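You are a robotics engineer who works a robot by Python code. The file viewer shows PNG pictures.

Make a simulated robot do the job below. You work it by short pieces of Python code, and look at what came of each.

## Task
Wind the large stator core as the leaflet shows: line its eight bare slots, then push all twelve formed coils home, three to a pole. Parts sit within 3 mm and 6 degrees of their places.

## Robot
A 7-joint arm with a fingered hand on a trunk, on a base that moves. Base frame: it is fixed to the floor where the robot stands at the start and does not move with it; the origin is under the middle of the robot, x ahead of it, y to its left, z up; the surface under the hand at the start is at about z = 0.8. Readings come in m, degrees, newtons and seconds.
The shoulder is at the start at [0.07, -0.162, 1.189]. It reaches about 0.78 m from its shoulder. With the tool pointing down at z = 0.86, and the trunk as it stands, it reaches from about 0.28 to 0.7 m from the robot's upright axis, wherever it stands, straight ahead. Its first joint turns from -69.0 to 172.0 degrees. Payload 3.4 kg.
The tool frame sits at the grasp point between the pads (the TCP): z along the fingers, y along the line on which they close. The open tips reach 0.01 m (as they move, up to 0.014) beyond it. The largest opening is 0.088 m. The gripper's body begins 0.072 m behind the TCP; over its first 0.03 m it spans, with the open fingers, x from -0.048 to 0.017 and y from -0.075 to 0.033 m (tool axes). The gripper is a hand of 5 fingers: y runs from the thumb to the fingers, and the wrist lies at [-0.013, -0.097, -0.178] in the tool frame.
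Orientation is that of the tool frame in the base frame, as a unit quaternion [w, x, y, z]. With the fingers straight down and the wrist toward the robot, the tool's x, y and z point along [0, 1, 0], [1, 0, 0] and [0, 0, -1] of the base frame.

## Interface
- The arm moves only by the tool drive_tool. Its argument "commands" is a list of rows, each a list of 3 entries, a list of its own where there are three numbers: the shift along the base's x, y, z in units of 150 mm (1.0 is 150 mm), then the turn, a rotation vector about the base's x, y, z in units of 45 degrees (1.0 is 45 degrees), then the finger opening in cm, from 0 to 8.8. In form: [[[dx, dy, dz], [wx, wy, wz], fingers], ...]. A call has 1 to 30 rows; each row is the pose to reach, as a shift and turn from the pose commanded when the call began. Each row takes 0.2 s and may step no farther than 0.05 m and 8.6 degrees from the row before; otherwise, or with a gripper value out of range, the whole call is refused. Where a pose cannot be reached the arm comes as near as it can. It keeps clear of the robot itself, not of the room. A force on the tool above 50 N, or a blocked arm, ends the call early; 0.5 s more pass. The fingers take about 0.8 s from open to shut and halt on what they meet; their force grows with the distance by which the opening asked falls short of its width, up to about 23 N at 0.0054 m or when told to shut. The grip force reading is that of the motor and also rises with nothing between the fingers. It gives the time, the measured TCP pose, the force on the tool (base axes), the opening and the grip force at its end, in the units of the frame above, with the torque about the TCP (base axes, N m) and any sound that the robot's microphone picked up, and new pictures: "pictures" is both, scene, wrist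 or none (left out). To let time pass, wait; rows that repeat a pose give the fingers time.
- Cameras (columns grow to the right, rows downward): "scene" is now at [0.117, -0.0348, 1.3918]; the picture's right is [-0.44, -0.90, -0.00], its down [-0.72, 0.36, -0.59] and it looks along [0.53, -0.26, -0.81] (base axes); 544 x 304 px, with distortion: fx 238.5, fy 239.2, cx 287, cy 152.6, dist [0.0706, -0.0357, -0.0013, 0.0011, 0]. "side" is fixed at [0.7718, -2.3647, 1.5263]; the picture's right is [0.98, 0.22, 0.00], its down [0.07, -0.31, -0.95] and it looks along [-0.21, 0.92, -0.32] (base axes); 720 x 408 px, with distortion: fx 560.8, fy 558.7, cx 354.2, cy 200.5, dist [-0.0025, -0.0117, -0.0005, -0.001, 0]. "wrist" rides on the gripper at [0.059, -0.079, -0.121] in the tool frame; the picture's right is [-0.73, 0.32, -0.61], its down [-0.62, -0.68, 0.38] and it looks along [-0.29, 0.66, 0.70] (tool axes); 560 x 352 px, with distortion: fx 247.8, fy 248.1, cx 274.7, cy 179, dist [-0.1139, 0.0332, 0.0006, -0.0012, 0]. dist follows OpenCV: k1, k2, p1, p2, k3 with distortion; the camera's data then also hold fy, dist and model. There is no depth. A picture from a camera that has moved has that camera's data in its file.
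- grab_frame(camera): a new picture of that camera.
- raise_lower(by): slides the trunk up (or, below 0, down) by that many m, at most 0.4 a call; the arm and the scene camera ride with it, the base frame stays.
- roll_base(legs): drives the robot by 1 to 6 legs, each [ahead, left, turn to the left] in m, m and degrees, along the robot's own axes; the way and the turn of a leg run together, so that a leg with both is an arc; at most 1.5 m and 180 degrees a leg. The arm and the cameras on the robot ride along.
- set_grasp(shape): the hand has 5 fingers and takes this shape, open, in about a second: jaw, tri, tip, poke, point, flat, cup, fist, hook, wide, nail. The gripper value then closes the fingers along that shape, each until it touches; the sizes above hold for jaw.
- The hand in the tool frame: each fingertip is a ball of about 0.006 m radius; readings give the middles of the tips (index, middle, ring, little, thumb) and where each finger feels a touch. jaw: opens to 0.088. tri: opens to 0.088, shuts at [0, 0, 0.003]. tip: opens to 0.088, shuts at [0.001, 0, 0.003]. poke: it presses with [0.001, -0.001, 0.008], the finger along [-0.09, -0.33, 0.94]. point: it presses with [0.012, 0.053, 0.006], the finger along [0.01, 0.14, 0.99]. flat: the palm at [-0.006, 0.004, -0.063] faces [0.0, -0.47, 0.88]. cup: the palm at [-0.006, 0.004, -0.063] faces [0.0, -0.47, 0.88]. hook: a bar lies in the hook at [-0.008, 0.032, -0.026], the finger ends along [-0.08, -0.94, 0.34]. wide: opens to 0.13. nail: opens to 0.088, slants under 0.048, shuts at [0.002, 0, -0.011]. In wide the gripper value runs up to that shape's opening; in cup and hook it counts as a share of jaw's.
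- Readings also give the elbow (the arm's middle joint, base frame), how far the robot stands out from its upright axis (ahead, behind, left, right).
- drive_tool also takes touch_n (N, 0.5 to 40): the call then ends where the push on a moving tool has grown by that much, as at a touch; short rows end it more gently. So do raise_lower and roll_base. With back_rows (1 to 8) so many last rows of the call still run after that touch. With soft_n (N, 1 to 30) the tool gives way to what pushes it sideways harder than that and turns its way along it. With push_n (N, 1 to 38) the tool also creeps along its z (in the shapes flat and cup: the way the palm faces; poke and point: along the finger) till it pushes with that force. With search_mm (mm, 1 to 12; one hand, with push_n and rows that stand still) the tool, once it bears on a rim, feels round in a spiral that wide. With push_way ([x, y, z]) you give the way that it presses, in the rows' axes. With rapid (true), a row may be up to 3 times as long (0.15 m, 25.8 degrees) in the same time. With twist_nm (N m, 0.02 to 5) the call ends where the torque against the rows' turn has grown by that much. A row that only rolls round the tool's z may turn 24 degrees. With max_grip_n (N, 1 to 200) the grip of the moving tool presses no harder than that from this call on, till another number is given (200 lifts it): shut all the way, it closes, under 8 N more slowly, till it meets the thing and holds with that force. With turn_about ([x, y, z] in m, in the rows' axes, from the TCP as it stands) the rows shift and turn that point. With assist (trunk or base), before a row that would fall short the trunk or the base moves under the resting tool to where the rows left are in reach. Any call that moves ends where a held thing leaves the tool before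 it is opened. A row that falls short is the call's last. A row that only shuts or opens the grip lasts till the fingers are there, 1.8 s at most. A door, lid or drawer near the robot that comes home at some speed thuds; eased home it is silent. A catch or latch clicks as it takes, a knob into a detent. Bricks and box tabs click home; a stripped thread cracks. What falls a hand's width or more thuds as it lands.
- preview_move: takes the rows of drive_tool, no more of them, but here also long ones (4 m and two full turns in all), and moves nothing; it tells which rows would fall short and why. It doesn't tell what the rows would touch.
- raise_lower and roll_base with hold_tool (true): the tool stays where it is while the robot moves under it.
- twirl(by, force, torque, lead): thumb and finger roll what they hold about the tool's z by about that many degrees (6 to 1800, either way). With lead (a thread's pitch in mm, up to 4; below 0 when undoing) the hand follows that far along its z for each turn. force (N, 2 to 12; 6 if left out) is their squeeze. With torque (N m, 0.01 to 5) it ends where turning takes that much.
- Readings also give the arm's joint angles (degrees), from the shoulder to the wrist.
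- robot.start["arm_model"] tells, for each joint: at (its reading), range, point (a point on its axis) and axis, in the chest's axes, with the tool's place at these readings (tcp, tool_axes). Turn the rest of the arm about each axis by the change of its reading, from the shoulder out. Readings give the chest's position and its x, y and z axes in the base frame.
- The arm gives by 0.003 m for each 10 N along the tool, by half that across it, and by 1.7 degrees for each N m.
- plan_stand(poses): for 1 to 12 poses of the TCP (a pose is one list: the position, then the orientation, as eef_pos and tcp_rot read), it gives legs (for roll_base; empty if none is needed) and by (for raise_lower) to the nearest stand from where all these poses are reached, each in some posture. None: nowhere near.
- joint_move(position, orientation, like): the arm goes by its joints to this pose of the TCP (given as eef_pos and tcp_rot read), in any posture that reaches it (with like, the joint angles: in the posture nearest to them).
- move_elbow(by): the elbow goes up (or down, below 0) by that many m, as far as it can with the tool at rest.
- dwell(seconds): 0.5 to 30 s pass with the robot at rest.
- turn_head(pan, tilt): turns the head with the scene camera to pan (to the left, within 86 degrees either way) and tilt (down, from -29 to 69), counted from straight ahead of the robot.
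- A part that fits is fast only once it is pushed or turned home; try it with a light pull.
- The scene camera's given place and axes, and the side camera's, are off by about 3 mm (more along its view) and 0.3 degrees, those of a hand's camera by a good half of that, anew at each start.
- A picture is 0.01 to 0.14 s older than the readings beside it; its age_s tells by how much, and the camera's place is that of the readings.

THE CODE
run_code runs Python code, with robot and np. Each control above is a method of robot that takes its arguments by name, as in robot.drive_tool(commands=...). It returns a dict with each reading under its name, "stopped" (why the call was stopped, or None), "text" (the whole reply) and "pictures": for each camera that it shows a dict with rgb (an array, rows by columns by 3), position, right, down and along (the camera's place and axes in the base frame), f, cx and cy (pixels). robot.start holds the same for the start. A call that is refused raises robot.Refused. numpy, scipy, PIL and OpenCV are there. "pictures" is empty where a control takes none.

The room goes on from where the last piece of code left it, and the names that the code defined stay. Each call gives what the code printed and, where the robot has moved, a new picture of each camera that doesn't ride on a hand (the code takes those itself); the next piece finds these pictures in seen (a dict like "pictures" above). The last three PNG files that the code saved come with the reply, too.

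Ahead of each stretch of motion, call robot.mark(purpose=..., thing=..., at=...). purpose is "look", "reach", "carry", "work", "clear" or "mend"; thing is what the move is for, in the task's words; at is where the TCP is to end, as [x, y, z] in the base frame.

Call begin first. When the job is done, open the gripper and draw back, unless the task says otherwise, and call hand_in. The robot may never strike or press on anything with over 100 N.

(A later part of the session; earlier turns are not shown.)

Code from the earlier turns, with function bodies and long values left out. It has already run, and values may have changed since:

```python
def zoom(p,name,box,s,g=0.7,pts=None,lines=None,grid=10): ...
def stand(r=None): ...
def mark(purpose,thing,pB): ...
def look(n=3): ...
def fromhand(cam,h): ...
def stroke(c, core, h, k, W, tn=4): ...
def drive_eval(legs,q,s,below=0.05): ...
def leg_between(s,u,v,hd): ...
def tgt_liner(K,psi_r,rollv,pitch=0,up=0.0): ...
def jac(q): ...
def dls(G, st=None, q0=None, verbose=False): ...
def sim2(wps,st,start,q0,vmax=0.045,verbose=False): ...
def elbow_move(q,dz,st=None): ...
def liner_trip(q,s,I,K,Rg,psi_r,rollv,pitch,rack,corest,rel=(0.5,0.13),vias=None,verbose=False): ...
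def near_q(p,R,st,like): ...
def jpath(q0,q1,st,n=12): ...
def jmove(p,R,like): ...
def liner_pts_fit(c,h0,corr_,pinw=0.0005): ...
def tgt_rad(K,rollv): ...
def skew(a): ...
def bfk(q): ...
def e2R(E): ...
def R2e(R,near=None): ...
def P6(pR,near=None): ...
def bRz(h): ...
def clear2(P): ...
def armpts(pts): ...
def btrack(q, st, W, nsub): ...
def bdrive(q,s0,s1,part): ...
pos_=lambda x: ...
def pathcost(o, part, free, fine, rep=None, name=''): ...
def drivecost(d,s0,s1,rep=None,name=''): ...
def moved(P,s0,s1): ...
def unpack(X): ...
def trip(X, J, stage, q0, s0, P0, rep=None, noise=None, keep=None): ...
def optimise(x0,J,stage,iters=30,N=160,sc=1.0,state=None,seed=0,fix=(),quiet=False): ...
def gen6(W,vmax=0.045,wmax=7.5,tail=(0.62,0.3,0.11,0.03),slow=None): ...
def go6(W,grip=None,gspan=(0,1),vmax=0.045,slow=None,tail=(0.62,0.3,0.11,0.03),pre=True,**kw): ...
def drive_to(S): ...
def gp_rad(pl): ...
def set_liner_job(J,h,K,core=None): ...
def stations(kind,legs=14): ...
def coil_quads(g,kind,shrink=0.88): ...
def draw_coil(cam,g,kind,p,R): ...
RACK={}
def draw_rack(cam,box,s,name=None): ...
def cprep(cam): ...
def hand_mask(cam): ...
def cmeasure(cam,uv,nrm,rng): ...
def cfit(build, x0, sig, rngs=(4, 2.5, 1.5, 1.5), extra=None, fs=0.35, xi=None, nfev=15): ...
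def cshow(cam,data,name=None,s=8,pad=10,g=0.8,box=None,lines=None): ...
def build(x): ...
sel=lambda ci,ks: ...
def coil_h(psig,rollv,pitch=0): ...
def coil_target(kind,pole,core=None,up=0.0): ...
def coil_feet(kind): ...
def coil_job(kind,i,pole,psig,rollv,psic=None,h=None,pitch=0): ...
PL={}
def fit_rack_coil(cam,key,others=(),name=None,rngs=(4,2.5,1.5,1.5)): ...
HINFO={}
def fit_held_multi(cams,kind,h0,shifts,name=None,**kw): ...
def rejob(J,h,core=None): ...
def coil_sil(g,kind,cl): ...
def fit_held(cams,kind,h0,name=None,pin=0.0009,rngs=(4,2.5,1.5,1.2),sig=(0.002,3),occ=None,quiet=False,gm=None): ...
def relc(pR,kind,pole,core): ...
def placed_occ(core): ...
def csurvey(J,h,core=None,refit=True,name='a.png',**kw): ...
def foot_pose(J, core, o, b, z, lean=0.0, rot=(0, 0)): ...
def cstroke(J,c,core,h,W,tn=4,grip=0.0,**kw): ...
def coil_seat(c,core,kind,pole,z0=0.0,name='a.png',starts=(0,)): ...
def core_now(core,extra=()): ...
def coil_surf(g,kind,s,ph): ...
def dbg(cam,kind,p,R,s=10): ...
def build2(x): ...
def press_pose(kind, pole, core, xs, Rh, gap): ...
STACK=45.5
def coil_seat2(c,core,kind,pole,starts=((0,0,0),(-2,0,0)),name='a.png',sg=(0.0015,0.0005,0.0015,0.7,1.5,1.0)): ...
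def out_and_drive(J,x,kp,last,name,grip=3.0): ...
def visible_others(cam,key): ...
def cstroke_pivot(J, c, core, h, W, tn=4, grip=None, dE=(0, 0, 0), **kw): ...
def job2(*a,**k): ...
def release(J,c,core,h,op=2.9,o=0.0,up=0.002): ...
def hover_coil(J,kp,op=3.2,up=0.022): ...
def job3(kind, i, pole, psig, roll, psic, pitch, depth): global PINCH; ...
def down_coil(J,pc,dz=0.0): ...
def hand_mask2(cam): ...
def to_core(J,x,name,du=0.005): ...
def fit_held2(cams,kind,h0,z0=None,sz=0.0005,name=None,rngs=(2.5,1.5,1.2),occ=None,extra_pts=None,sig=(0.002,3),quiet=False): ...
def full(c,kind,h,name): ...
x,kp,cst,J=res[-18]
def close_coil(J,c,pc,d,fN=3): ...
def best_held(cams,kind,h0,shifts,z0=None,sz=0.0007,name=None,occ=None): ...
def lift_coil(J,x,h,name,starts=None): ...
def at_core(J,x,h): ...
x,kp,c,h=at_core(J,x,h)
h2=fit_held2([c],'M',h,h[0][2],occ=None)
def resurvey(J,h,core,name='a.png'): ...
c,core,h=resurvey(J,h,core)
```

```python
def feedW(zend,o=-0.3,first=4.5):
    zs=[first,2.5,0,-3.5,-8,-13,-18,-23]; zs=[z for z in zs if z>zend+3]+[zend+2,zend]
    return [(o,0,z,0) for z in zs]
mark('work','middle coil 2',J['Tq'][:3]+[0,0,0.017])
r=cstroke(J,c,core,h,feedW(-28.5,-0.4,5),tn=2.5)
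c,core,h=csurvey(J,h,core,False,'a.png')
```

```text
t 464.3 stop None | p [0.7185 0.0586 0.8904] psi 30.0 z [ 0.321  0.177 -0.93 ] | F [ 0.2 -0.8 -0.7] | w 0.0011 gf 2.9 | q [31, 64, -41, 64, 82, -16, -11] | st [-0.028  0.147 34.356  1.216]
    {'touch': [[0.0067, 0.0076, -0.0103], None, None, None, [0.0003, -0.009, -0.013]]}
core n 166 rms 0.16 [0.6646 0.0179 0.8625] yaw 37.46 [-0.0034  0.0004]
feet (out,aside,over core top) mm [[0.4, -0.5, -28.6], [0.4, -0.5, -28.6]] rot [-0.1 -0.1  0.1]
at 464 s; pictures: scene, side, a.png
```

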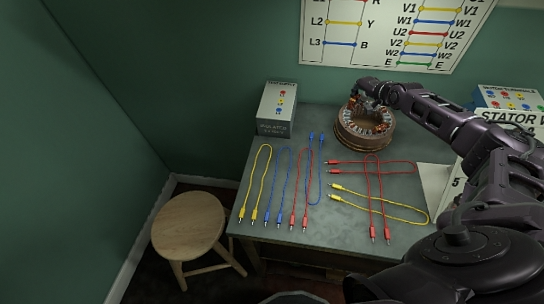

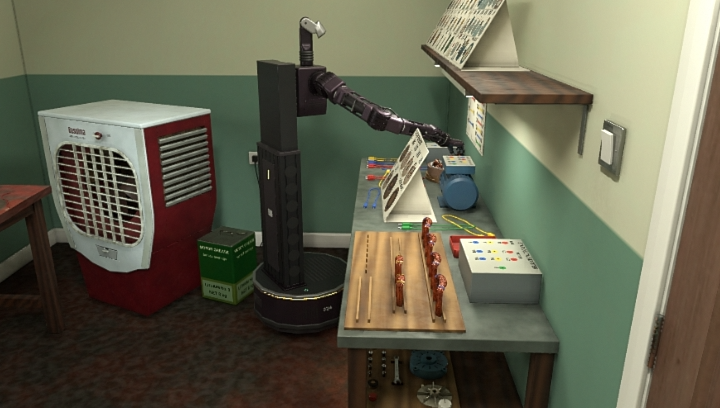

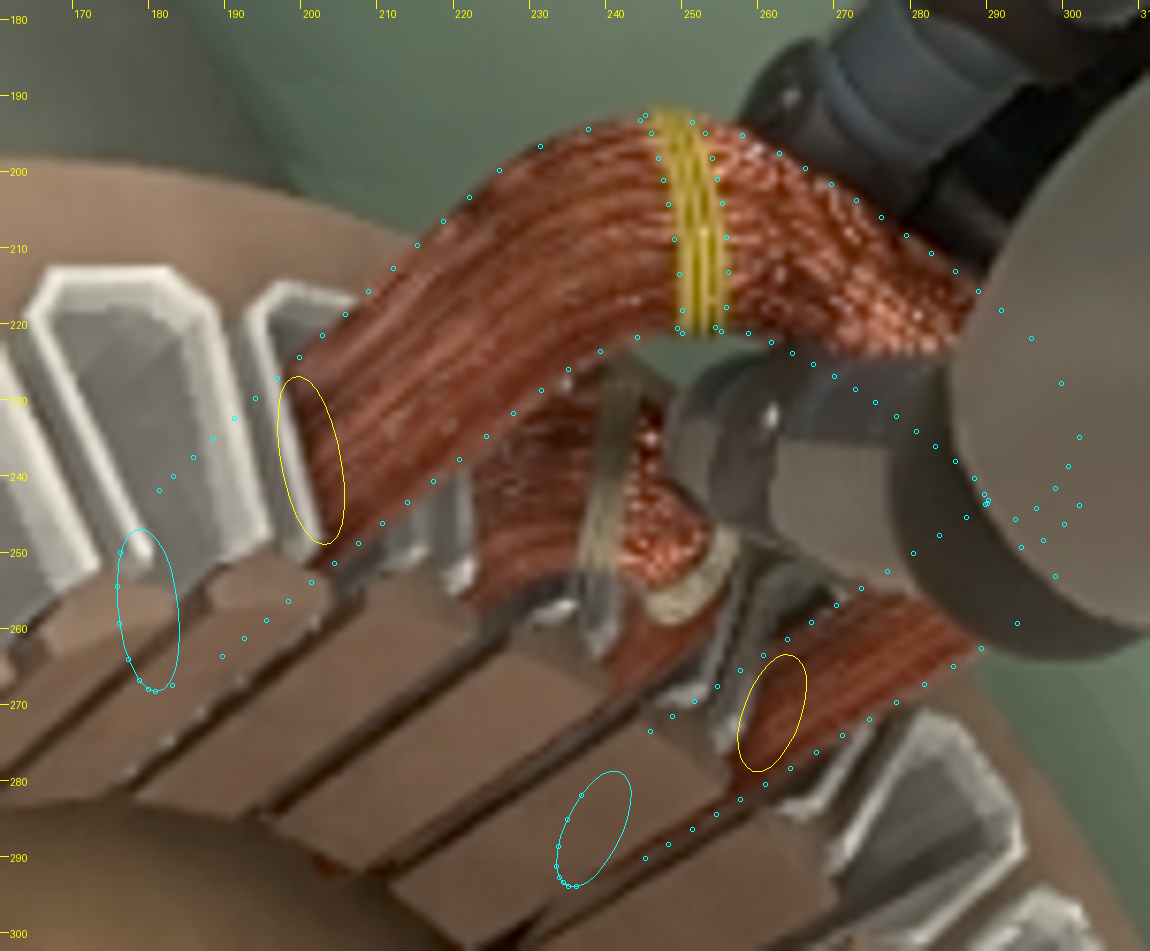

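```python
c,core=release(J,c,core,h,op=3.2,o=0.2,up=0.002); zoom(c,'b.png',(60,130,380,352),3.3)
```

```text
t 466.9 stop None | p [0.7192 0.0588 0.8908] psi 29.9 z [ 0.319  0.175 -0.931] | F [-0.5  0.3 -0.7] | w 0.0305 gf 0.1 | q [31, 65, -41, 65, 81, -17, -10] | st [-0.028  0.147 34.356  1.216]
None
core n 147 rms 0.17 [0.6654 0.018  0.8603] yaw 37.36 [-0.0037 -0.0013]
coil M A off mm [ 0.11 -0.05 -0.72] rot [-0.2  1.1  0. ] n 42 rms 0.28 sd [0.75 0.35 0.63] [0.4 0.9 0.7]
at 467 s; pictures: scene, side, a.png, b.png
```

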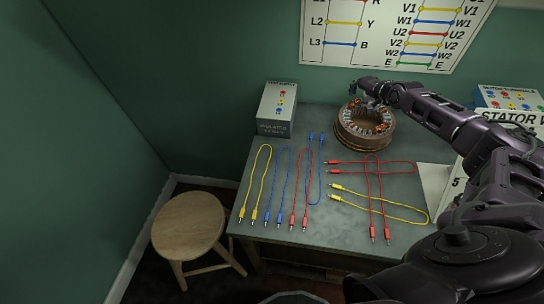

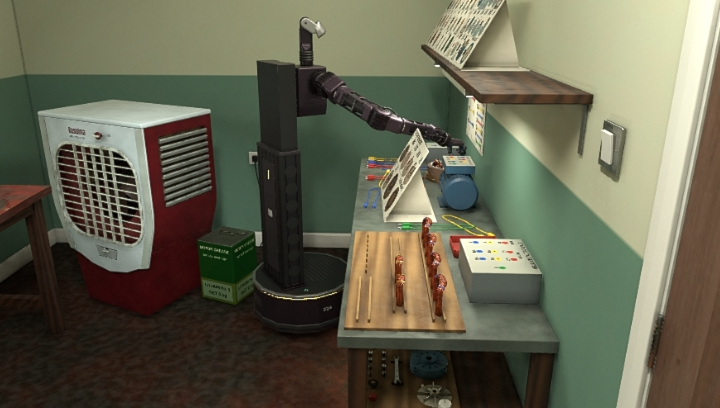

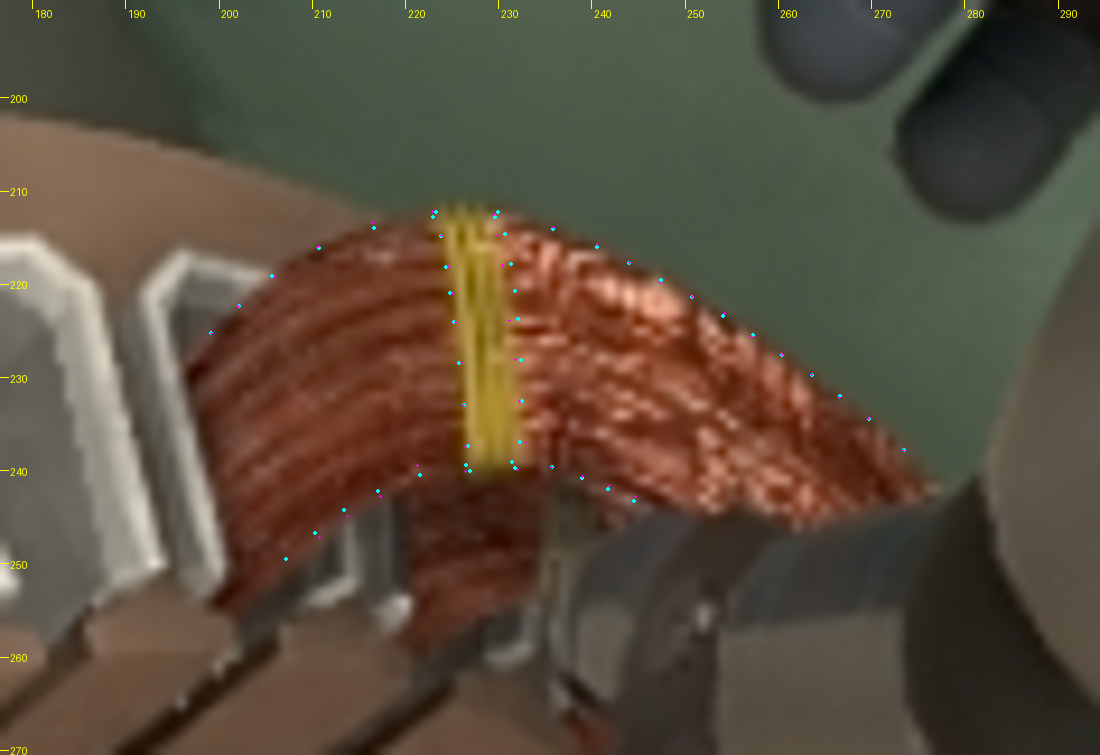

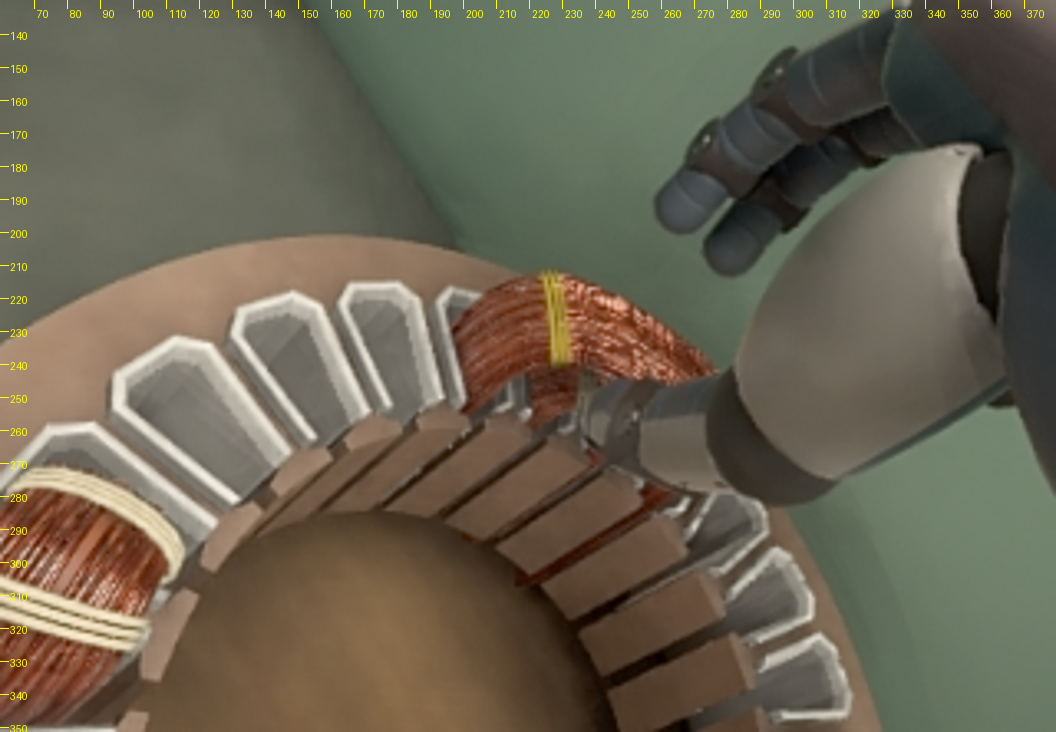

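```python
print(unpack(PL['SB'][0]))
Jt=job3('M',2,'B',-6,0,-58.5,-18,0.010); print(Jt['G'],Jt['Tp'])
x0=PL['SB'][0].copy(); x0[13]=-0.43-0.12; x0[12]=-0.115; x0[14]=30; x0[:6]=[0.58,0.03,0.99,25,0,-5]
x,kp,cst=optimise(x0,Jt,0,iters=50,N=160,sc=0.8,seed=2); J=Jt; print(kp['out'].round(3))
```

```text
{'V1': array([ 0.5642,  0.0179,  0.9498, 15.5156, -8.8984,  4.8901]), 'C1': array([ 0.4436, -0.2408,  0.9948,  2.4768, -5.3181, 18.8951]), 'S1': array([-0.1922, -0.7148, 38.2247]), 'C2': array([  0.4163,  -0.2424,   1.034 , -23.3574,  -2.8867,  20.6979]), 'S2': array([-0.03  ,  0.2257, 55.1028]), 'V2': array([  0.5992,  -0.0244,   1.0062, -32.2301,  -7.5841,   6.4936])}
[  0.4164  -1.0457   0.8682  -6.       0.     -18.    ] [  0.7034  -0.0328   0.934  -58.57     0.     -18.    ]
cost 76.0
out       rows 8 m 11 fine 0 rate 14 ac 0.036 hc 0.057/0.022 err 0.0005 q [29, 125, -58, 133, 77, -40, 69]
drive     to [-0.203 -0.821 43.297  1.216] clr 0.044 umax -0.028 tin 0.139
reach     rows 6 m 12 fine 32 rate 16 ac 0.131 hc 0.062/0.107 err 0.0017 q [61, 100, -115, 102, -12, -42, 134]
lift      rows 7 m 10 fine 0 rate 13 ac 0.141 hc 0.079/0.116 err 0.0009 q [51, 137, -90, 134, 37, -65, 114]
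drive     to [-0.029  0.303 43.541  1.216] clr 0.039 umax -0.029 tin 0.115
approach  rows 8 m 13 fine 18 rate 16 ac 0.097 hc 0.034/0.050 err 0.0007 q [44, 75, -79, 47, 40, -55, 107]
{'V1': [0.602, 0.021, 0.982, 21.363, 7.382, -1.379], 'C1': [0.45, -0.188, 1.011, -4.471, 3.305, 16.507], 'S1': [-0.203, -0.821, 43.297], 'C2': [0.466, -0.334, 1.025, -45.719, -5.435, -10.769], 'S2': [-0.029, 0.303, 43.541], 'V2': [0.606, -0.03, 1.01, -46.67, -1.038, -15.027]}
[[  0.719   0.059   0.891  29.731  -0.386 -21.359]
 [  0.719   0.059   0.926  29.731  -0.386 -21.359]
 [  0.602   0.021   0.982  21.363   7.382  -1.379]
 [  0.422  -0.041   1.011  -4.471   3.305  16.507]]
at 467 s; pictures: none, as the robot has not moved
```

```python
x,kp,cst=optimise(x,J,0,iters=15,N=160,sc=0.3,seed=5,quiet=True); PL['MB3']=(x,kp,cst); print(cst)
x,kp,cst=out_and_drive(J,x,kp,'middle coil 2','middle coil 3',3.2); print(kp['reach'].round(3))
```

```text
75.37550928395959
model {'n': 12, 'm': 11, 'step': 11, 'ac': np.float64(0.029), 'hc': np.float64(0.026), 'err': np.float64(0.0), 'q': [33, 125, -63, 132, 76, -39, 66]}
preview: every row is in reach
t 470.5 stop None | p [ 0.4216 -0.048   1.0072] psi -1.7 z [-0.256  0.08  -0.963] | F [-0.1 -0.3 -0.1] | w 0.031 gf 0.1 | q [31, 126, -62, 134, 75, -37, 68] | st [-0.028  0.146 34.356  1.213]
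drive clr 0.043 umax -0.028 tin 0.140
t 475.7 stop None | p [ 0.2531 -0.9515  1.0077] psi 4.1 z [-0.264  0.054 -0.963] | F [-0.6 -0.3  0.3] | w 0.031 gf 0.0 | q [31, 126, -62, 134, 75, -37, 68] | st [-0.213 -0.805 40.103  1.213]
landed off [-0.005  0.003 -1.32 ]
cost 48.3
reach     rows 6 m 13 fine 36 rate 16 ac 0.131 hc 0.063/0.107 err 0.0010 q [59, 98, -111, 98, -10, -38, 130]
lift      rows 7 m 10 fine 0 rate 14 ac 0.140 hc 0.082/0.116 err 0.0009 q [52, 137, -88, 134, 38, -62, 110]
drive     to [-0.033  0.311 41.311  1.213] clr 0.044 umax -0.033 tin 0.110
approach  rows 8 m 13 fine 18 rate 15 ac 0.097 hc 0.034/0.047 err 0.0007 q [46, 72, -76, 43, 37, -55, 103]
{'V1': [0.613, 0.019, 0.986, 22.904, 4.507, -1.76], 'C1': [0.451, -0.196, 1.008, -3.092, 3.937, 15.405], 'S1': [-0.208, -0.807, 41.424], 'C2': [0.461, -0.344, 1.028, -43.984, -4.011, -10.248], 'S2': [-0.033, 0.311, 41.311], 'V2': [0.614, -0.048, 1.013, -50.743, 2.396, -14.894]}
[[  0.253  -0.951   1.008   3.036   4.006  15.111]
 [  0.416  -1.046   0.918  -6.      0.    -18.   ]
 [  0.416  -1.046   0.868  -6.      0.    -18.   ]]
at 476 s; pictures: scene, side
```

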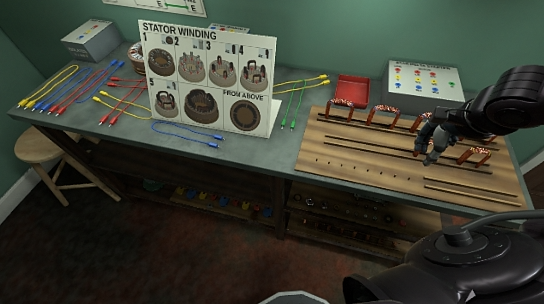

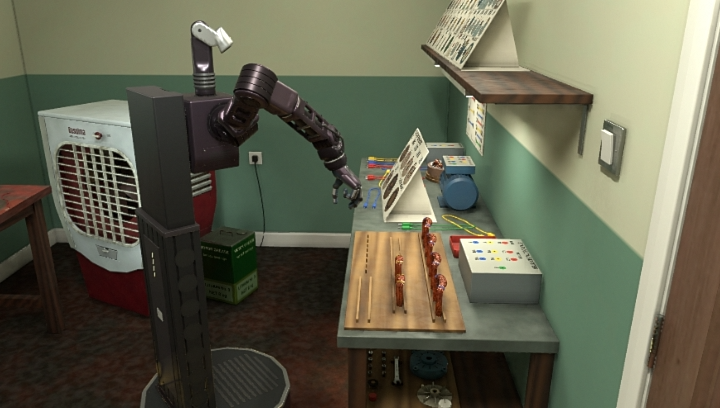

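```python
c,pc=hover_coil(J,kp,3.2,0.028)
assert np.linalg.norm(pc[0]-RACK['M',2])<0.006
c,pc,d=down_coil(J,pc)
```

```text
model {'n': 9, 'm': 12, 'step': 15, 'ac': np.float64(0.154), 'hc': np.float64(0.115), 'err': np.float64(0.0), 'q': [59, 102, -106, 102, -4, -37, 122]}
preview: every row is in reach
t 477.7 stop None | p [ 0.4165 -1.049   0.8935] psi -6.0 z [ 0.307 -0.025 -0.951] | F [ 0.8  0.3 -0.2] | w 0.031 gf 0.2 | q [61, 102, -107, 102, -5, -37, 123] | st [-0.213 -0.805 40.103  1.214]
coil ('M', 2) n 423 rms 0.28 d mm [-0.92 -0.49 -1.39] [0.08 0.22] yaw 0.3 sd [0.07 0.05 0.08]
to go [ -1.    3.  -26.7] [[0.0068, 0.0213, 0.0044], [-0.0069, 0.0216, 0.0037], [-0.0213, -0.0067, -0.0454], [-0.0305, -0.0076, -0.0517], [0.0001, -0.0239, 0.0033]]
t 479.0 stop None | p [ 0.4166 -1.0439  0.8681] psi -5.8 z [ 0.311 -0.032 -0.95 ] | F [ 1.  -0.6  1. ] | w 0.031 gf 0.1 | q [60, 98, -112, 99, -11, -39, 130] | st [-0.213 -0.805 40.103  1.214]
coil ('M', 2) n 361 rms 0.28 d mm [0.55 0.68 0.7 ] [0.07 0.2 ] yaw 0.8 sd [0.07 0.05 0.07]
left [ 0.4 -0.9  0.8]
tips rel arch [[22.5, 5.7, -5.5], [21.2, -8.0, -4.7], [-21.2, 3.4, -18.5]]
at 479 s; pictures: scene, side, a.png
```

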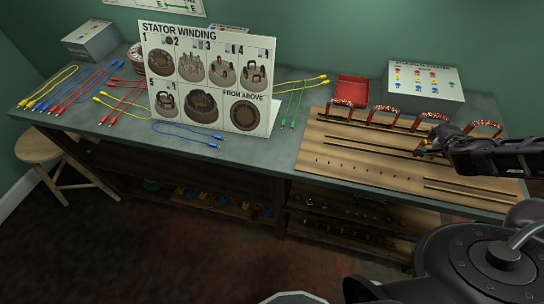

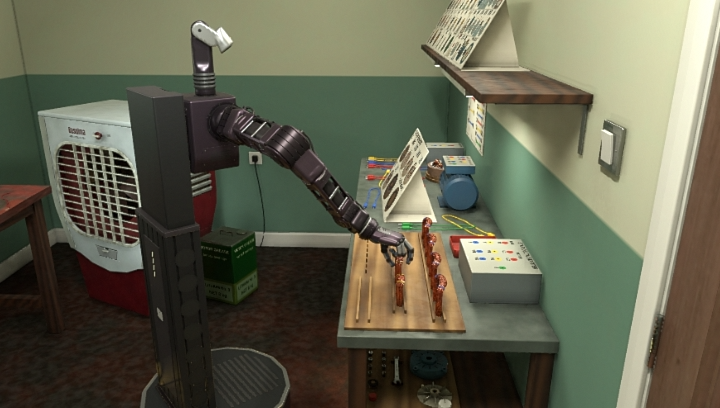

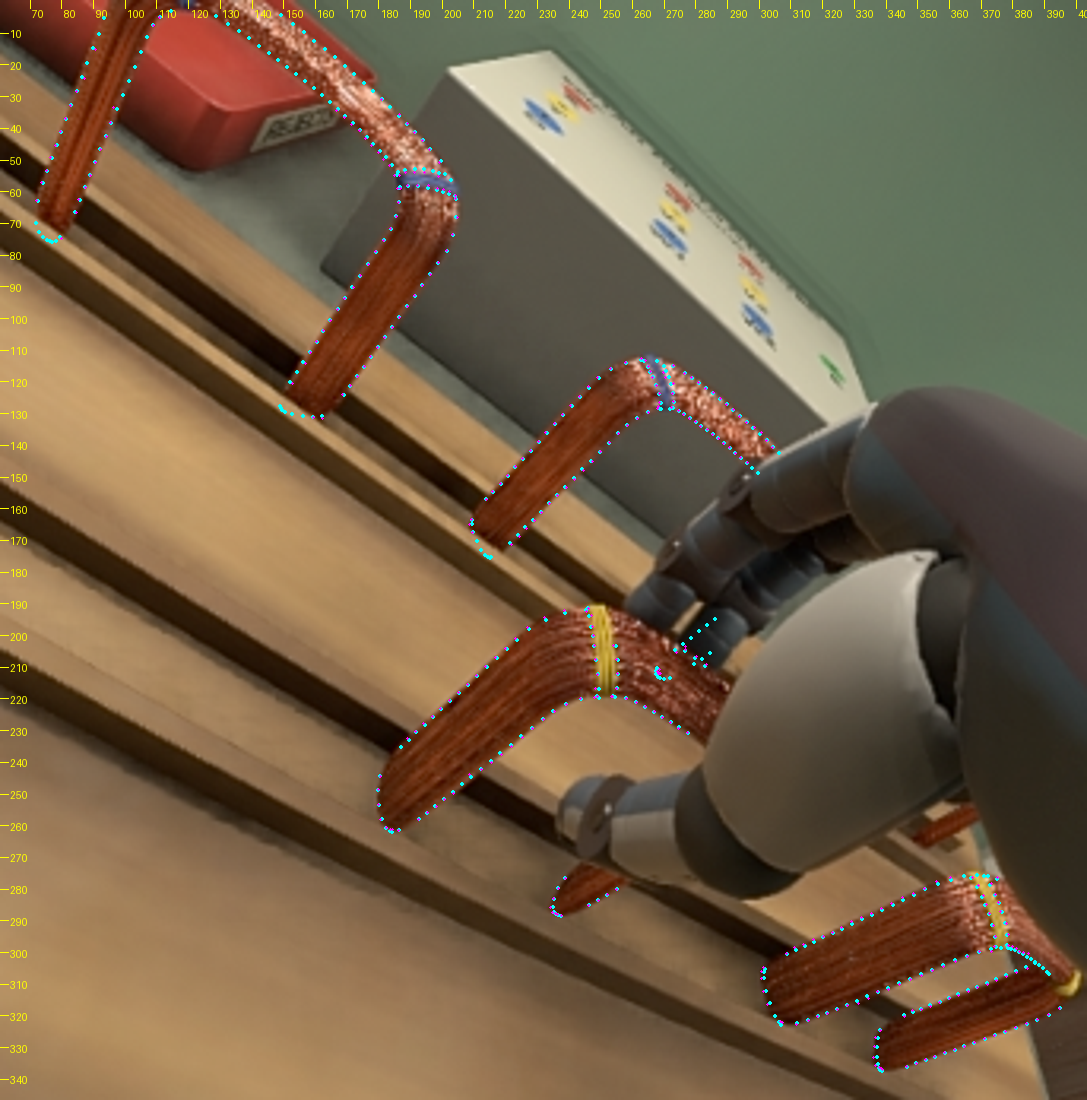

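```python
c,h=close_coil(J,c,pc,d+np.array([0.0009,0,0]),3)
```

```text
t 481.7 stop None | p [ 0.4174 -1.0444  0.8688] psi -5.9 z [ 0.311 -0.033 -0.95 ] | F [0.5 0.1 0.3] | w 0.003 gf 2.7 | q [60, 98, -111, 99, -10, -38, 130] | st [-0.213 -0.805 40.103  1.214]
    {'mean force': [0.09, 0.06, 0.14], 'touch': [[0.0073, 0.0071, -0.0059], [-0.0071, 0.009, -0.0051], None, None, [0.0009, -0.0079, -0.0118]]}
[[0.0082, 0.0067, 0.0025], [-0.007, 0.0047, 0.0018], [0.0002, -0.007, 0.0016]]
held n 85 rms 0.26 arch [-0.9  0.7 -9.4] down [-0.017 -0.341  0.94 ] out [0.133 0.931 0.34 ] touch [-0.1  1.4 -0.9] | moved [ 0. -0. -0.] [-0.  0.  0.] feet sd [[0.4, 0.2, 0.3], [0.2, 0.2, 0.3]]
in rack [-1.3 -0.1  1.9] [-0.8  1.9  1.7]
at 482 s; pictures: scene, side, a.png
```

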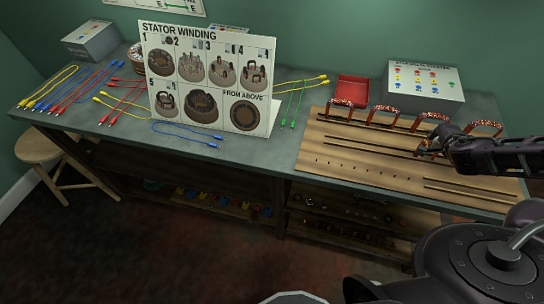

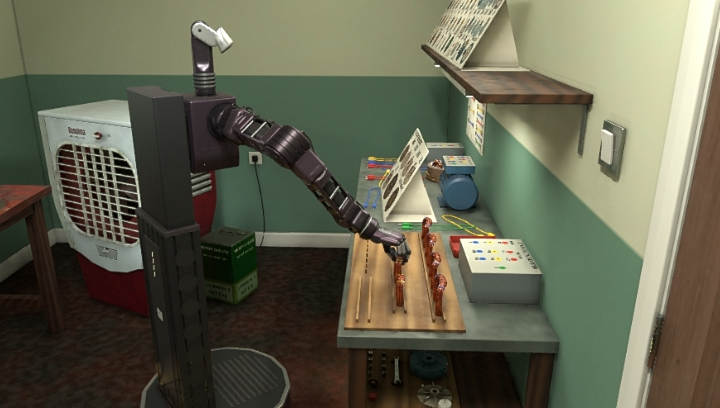

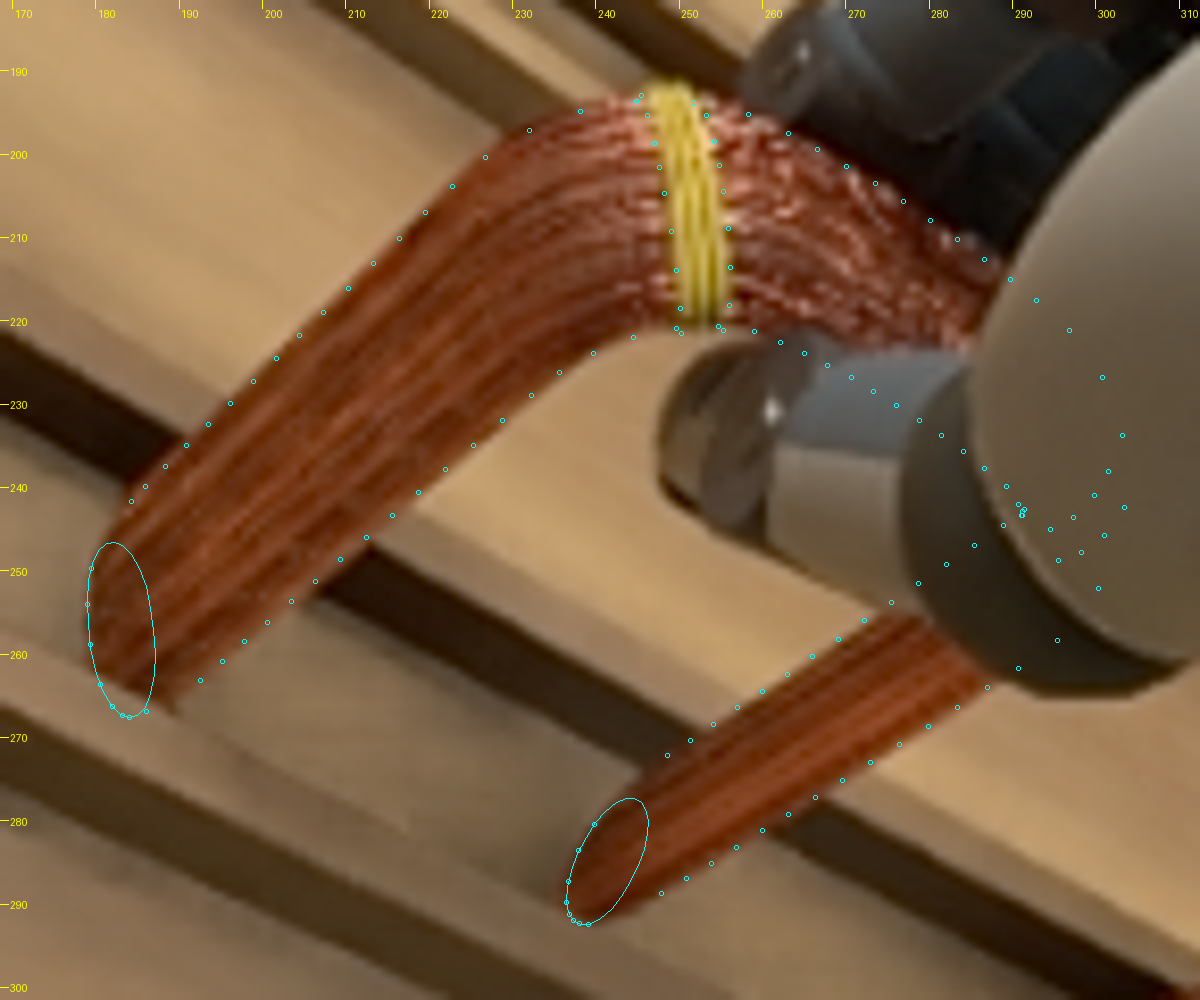

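```python
x,c,h=lift_coil(J,x,h,'middle coil 3')
assert HINFO['i']['n']>60 and HINFO['i']['rms']<0.3 and abs(J['Tp'][5]+20)<6
x=to_core(J,x,'middle coil 3'); x,kp,c,h=at_core(J,x,h)
```

```text
model {'n': 12, 'm': 9, 'step': 8, 'ac': np.float64(0.133), 'hc': np.float64(0.095), 'err': np.float64(0.0), 'q': [49, 137, -88, 134, 35, -62, 116]}
preview: every row is in reach
t 484.5 stop None | p [ 0.2489 -1.1546  1.0308] psi -44.6 z [ 0.108 -0.193 -0.975] | F [-0.2  0.3 -1.5] | w 0.0012 gf 3.1 | q [55, 137, -90, 135, 35, -66, 111] | st [-0.214 -0.804 40.103  1.215]
    {'touch': [[0.007, 0.0075, -0.006], None, None, None, [0.0018, -0.0083, -0.0109]]}
[[0.0082, 0.0067, 0.0025], [-0.0071, 0.0049, 0.0025], [0.002, -0.0083, 0.0022]]
held n 86 rms 0.23 arch [-0.4 -0.2 -9.8] down [ 0.029 -0.354  0.935] out [0.106 0.931 0.349] touch [ 0.8  4.7 -1.4] | moved [-0.1  0.   0.3] [ 0.1  0.1 -0.1] feet sd [[0.3, 0.2, 0.3], [0.2, 0.2, 0.3]]
rot vs plan [1.9 2.6 0.1] Tp [  0.705  -0.035   0.932 -58.67   -1.651 -20.752]
drive clr 0.040 umax -0.033 tin 0.113
t 490.4 stop None | p [ 0.434  -0.0066  1.0304] psi -42.2 z [ 0.115 -0.189 -0.975] | F [ 0.   0.6 -0.8] | w 0.0001 gf 3.2 | q [55, 137, -90, 135, 35, -66, 111] | st [-0.042  0.323 42.48   1.216]
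    {'touch': [[0.0069, 0.0068, -0.007], [-0.006, 0.009, -0.0069], None, None, [0.0017, -0.0096, -0.0122]]}
landed off [-0.009  0.02  -0.305]
held n 86 rms 0.21 arch [ -0.7   0.1 -10.2] down [ 0.005 -0.334  0.943] out [0.131 0.935 0.331] touch [-0.4  1.9 -0.9] | moved [ 0.  -0.  -0.1] [-0. -0.  0.] feet sd [[0.3, 0.2, 0.3], [0.2, 0.2, 0.3]]
Tp [  0.705  -0.035   0.932 -60.091  -0.272 -19.517]
cost 62.4
approach  rows 8 m 1 fine 1 rate 20 ac 0.094 hc 0.034/0.049 err 0.0013 q [48, 66, -80, 26, 42, -49, 98]
{'V1': [0.613, 0.019, 0.986, 22.904, 4.507, -1.76], 'C1': [0.451, -0.196, 1.008, -3.092, 3.937, 15.405], 'S1': [-0.208, -0.807, 41.424], 'C2': [0.462, -0.347, 1.031, -45.353, -3.356, -12.354], 'S2': [-0.032, 0.302, 42.785], 'V2': [0.612, -0.022, 1.012, -49.202, 0.713, -17.664]}
[[  0.434  -0.007   1.03  -42.999  -3.495 -12.305]
 [  0.612  -0.022   1.012 -49.202   0.713 -17.664]
 [  0.705  -0.035   0.952 -60.091  -0.272 -19.517]
 [  0.705  -0.035   0.932 -60.091  -0.272 -19.517]
 [  0.705  -0.035   0.872 -60.091  -0.272 -19.517]]
at 490 s; pictures: scene, side, a.png
```

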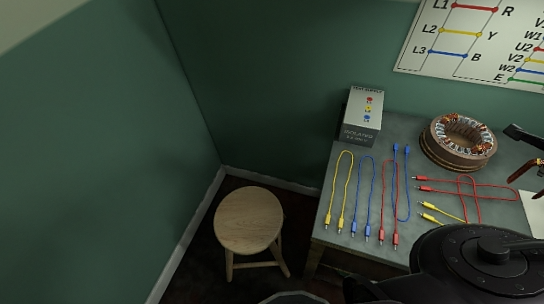

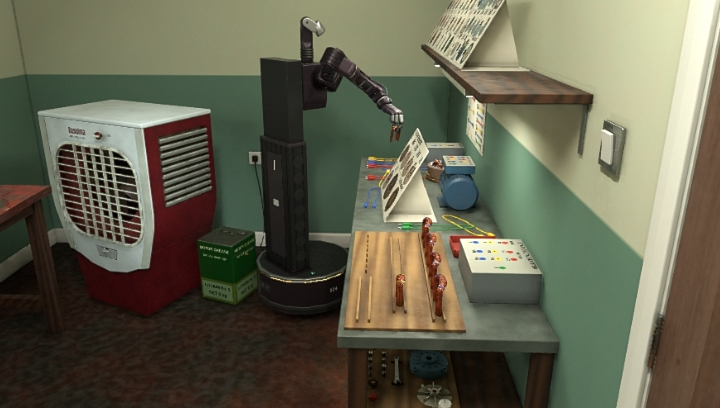

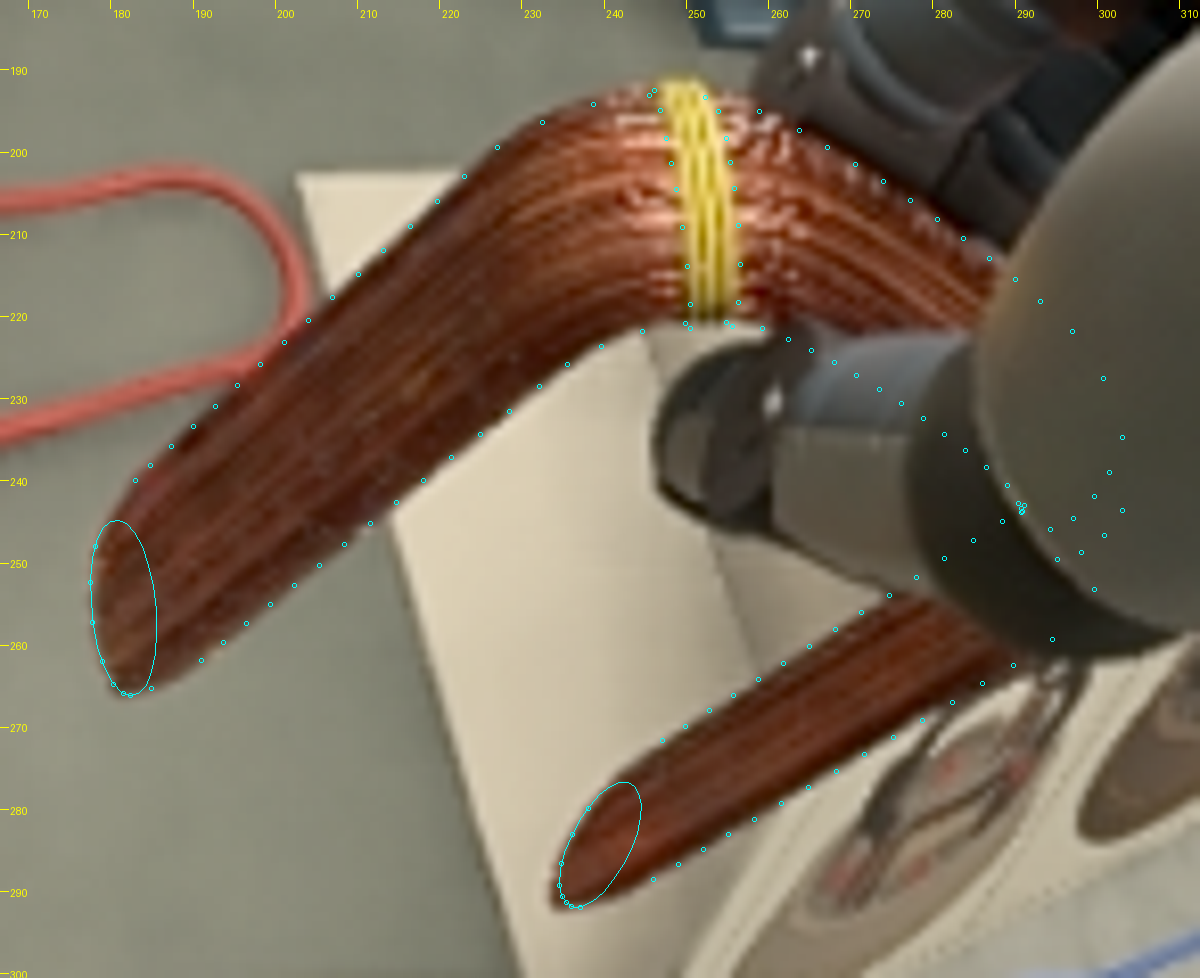

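```python
xs_=x.copy(); xs_[21:24]=[-0.036,0.285,43]
x2,kp2,c2_=optimise(xs_,J,4,iters=12,N=140,sc=0.3)
S=unpack(x2)['S2']; print(S, stand())
```

```text
cost 11.1
drive     to [-0.03   0.291 50.626  1.216] clr 0.118 umax -0.030 tin 0.117
approach  rows 7 m 12 fine 21 rate 14 ac 0.094 hc 0.034/0.049 err 0.0007 q [46, 80, -95, 46, 50, -51, 115]
{'V1': [0.613, 0.019, 0.986, 22.904, 4.507, -1.76], 'C1': [0.451, -0.196, 1.008, -3.092, 3.937, 15.405], 'S1': [-0.208, -0.807, 41.424], 'C2': [0.462, -0.347, 1.031, -45.353, -3.356, -12.354], 'S2': [-0.03, 0.291, 50.626], 'V2': [0.631, -0.03, 1.012, -49.339, 0.475, -16.99]}
[-0.0303  0.2907 50.6259] (np.float64(-0.042396439079012076), np.float64(0.32276559908611635), np.float64(42.480318095886176), np.float64(1.2155))
at 490 s; pictures: none, as the robot has not moved
```

```python
S=np.array([-0.035,0.288,48.0]); drive_to(S); x,kp,cst=optimise(x2,J,5,iters=8,N=140,sc=0.3)
go6(kp['approach'][:-1]); c,core,h=resurvey(J,h,core)
```

```text
drive clr 0.112 umax -0.035 tin 0.117
t 492.0 stop None | p [0.4686 0.0064 1.0313] psi -36.9 z [ 0.133 -0.178 -0.975] | F [-0.2  0.  -1.2] | w 0.0001 gf 2.7 | q [55, 137, -90, 135, 35, -66, 111] | st [-0.036  0.29  47.866  1.214]
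    {'touch': [[0.0071, 0.0075, -0.0071], [-0.0056, 0.0091, -0.0058], None, None, [0.0021, -0.0086, -0.0116]]}
landed off [-0.001  0.002 -0.134]
cost 11.8
approach  rows 8 m 13 fine 17 rate 15 ac 0.094 hc 0.034/0.049 err 0.0007 q [45, 76, -87, 42, 45, -54, 110]
{'V1': [0.613, 0.019, 0.986, 22.904, 4.507, -1.76], 'C1': [0.451, -0.196, 1.008, -3.092, 3.937, 15.405], 'S1': [-0.208, -0.807, 41.424], 'C2': [0.462, -0.347, 1.031, -45.353, -3.356, -12.354], 'S2': [-0.03, 0.291, 50.626], 'V2': [0.632, -0.022, 1.01, -48.794, -0.121, -16.866]}
model {'n': 10, 'm': 13, 'step': 16, 'ac': np.float64(0.089), 'hc': np.float64(0.046), 'err': np.float64(0.0), 'q': [45, 85, -77, 55, 42, -62, 106]}
preview: every row is in reach
t 494.9 stop None | p [ 0.7054 -0.0365  0.931 ] psi -60.0 z [ 0.168 -0.295 -0.941] | F [ 0.4  0.  -0.6] | w 0.0003 gf 3.4 | q [50, 86, -83, 57, 42, -63, 108] | st [-0.035  0.289 47.874  1.216]
    {'touch': [[0.0075, 0.0086, -0.0101], [-0.006, 0.0091, -0.0057], None, None, [0.002, -0.0095, -0.0129]]}
held n 83 rms 0.24 arch [ -0.7   0.4 -10. ] down [-0.008 -0.338  0.941] out [0.127 0.933 0.336] touch [-0.6  2.1  0.1] | moved [0.1 0.3 0.1] [-0.7  0.3 -0.2] feet sd [[0.3, 0.2, 0.2], [0.2, 0.2, 0.3]]
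core n 148 rms 0.18 [0.6637 0.0174 0.8621] yaw 37.51 [-0.0015  0.0001]
feet (out,aside,over core top) mm [[1.3, -0.6, 12.8], [1.1, -0.6, 13.3]] rot [-0.7  0.1 -0.3]
at 495 s; pictures: scene, side, a.png
```

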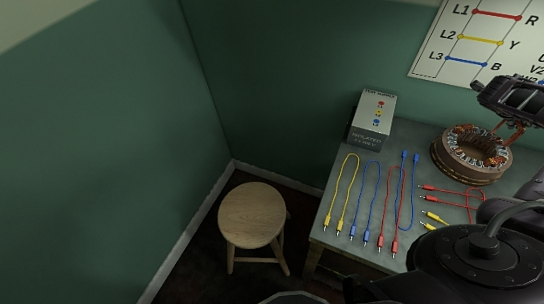

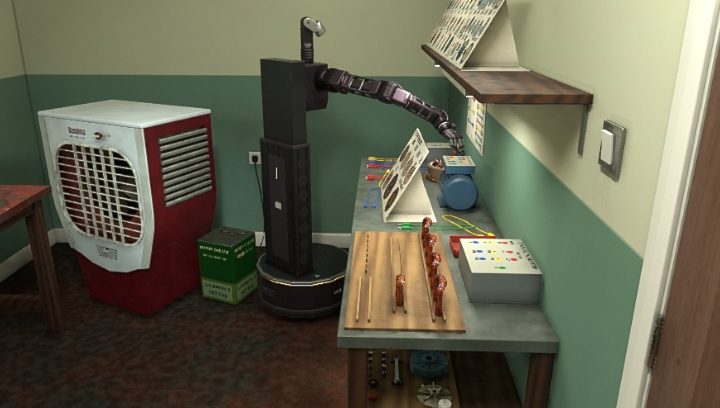

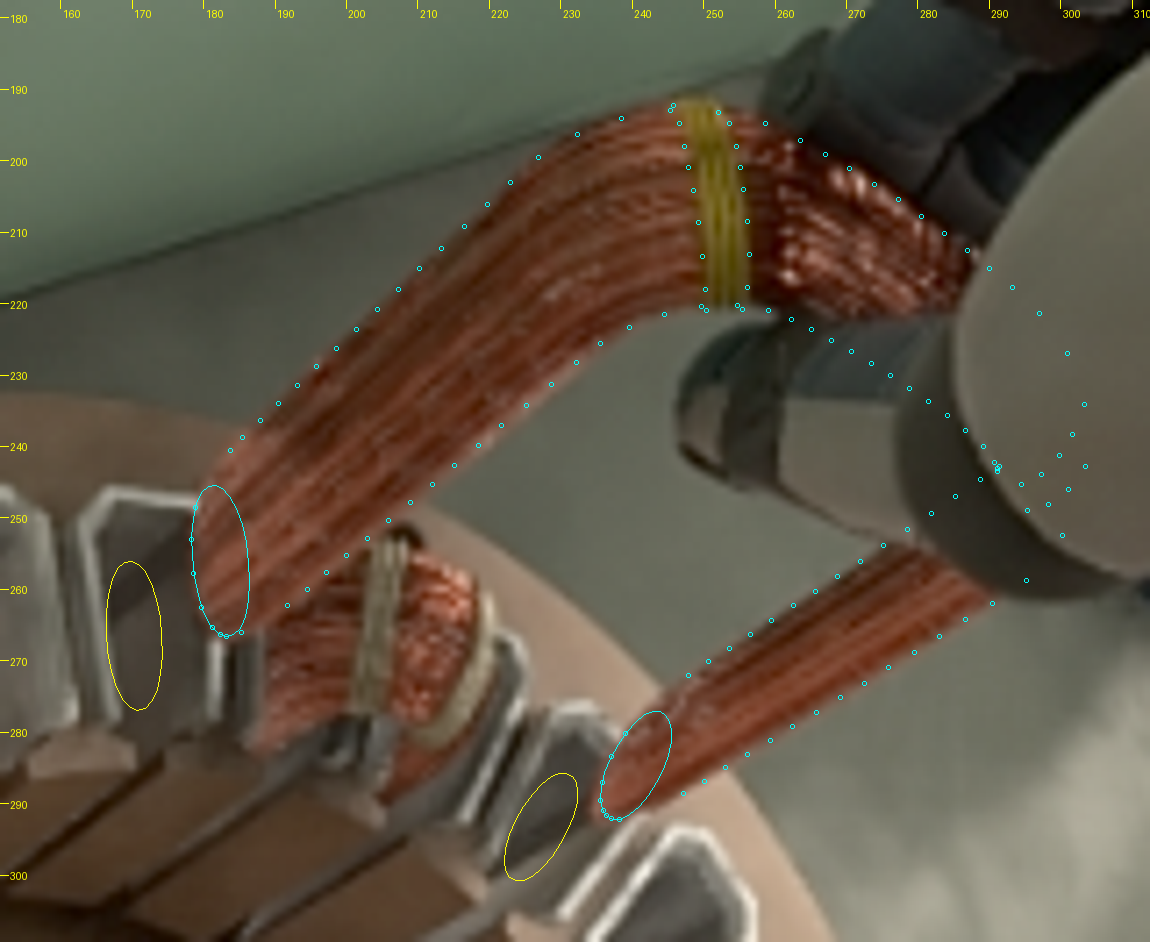

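```python
def put_in(J,c,core,h,name,zend,tn=2.5):
    r=cstroke(J,c,core,h,[(0,0,10,0),(-0.3,0,7,0),(-0.3,0,5.6,0),(-0.3,0,5.6,0)],tn=tn)
    c,core,h=resurvey(J,h,core,'b.png'); E,a=relc(fromhand(c,h),J['kind'],J['pole'],core)
    if r['stopped'] or np.abs(E[:,0]+0.3).max()>2.4 or np.abs(E[:,1]).max()>1.8 or np.abs(a).max()>1.6: print('NOT FED'); return c,core,h
    mark('work',name,J['Tq'][:3]+[0,0,(STACK+zend)/1000]); r=cstroke(J,c,core,h,feedW(zend,-0.3,4.8),tn=tn)
    return csurvey(J,h,core,False,'a.png')
c,core,h=put_in(J,c,core,h,'middle coil 3',-28)
```

```text
t 495.8 stop None | p [ 0.7041 -0.0337  0.9233] psi -60.1 z [ 0.172 -0.291 -0.941] | F [-0.8  0.1 -0.9] | w 0.0003 gf 3.3 | q [49, 85, -83, 57, 42, -62, 110] | st [-0.035  0.289 47.874  1.216]
    {'touch': [[0.007, 0.0083, -0.0094], [-0.0061, 0.009, -0.0065], None, None, [0.0021, -0.0088, -0.0128]]}
held n 82 rms 0.24 arch [ -0.5   0.4 -10.2] down [-0.007 -0.344  0.939] out [0.135 0.93  0.342] touch [-0.3  1.8  0. ] | moved [ 0.1  0.  -0.1] [0.1 0.4 0.5] feet sd [[0.3, 0.2, 0.2], [0.2, 0.2, 0.3]]
core n 139 rms 0.16 [0.6632 0.0184 0.8617] yaw 37.56 [0.0003 0.0008]
feet (out,aside,over core top) mm [[-1.3, 0.3, 6.0], [-1.2, 0.3, 6.0]] rot [-0.1  0.5  0.2]
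feet (out,aside,over core top) mm [[-1.3, 0.3, 6.0], [-1.2, 0.3, 6.0]] rot [-0.1  0.5  0.2]
t 498.2 stop None | p [ 0.7041 -0.0358  0.8913] psi -60.2 z [ 0.171 -0.292 -0.941] | F [-0.2  0.  -0.8] | w 0.0027 gf 2.5 | q [45, 81, -84, 51, 42, -58, 112] | st [-0.035  0.289 47.874  1.216]
    {'touch': [[0.0059, 0.0071, -0.0064], [-0.006, 0.009, -0.0056], None, None, [0.0011, -0.009, -0.0139]]}
core n 133 rms 0.18 [0.6635 0.0173 0.8627] yaw 37.34 [0.0017 0.0029]
feet (out,aside,over core top) mm [[-0.7, -0.1, -27.0], [-0.5, -0.1, -27.1]] rot [0.1 0.5 0.3]
at 498 s; pictures: scene, side, b.png, a.png
```

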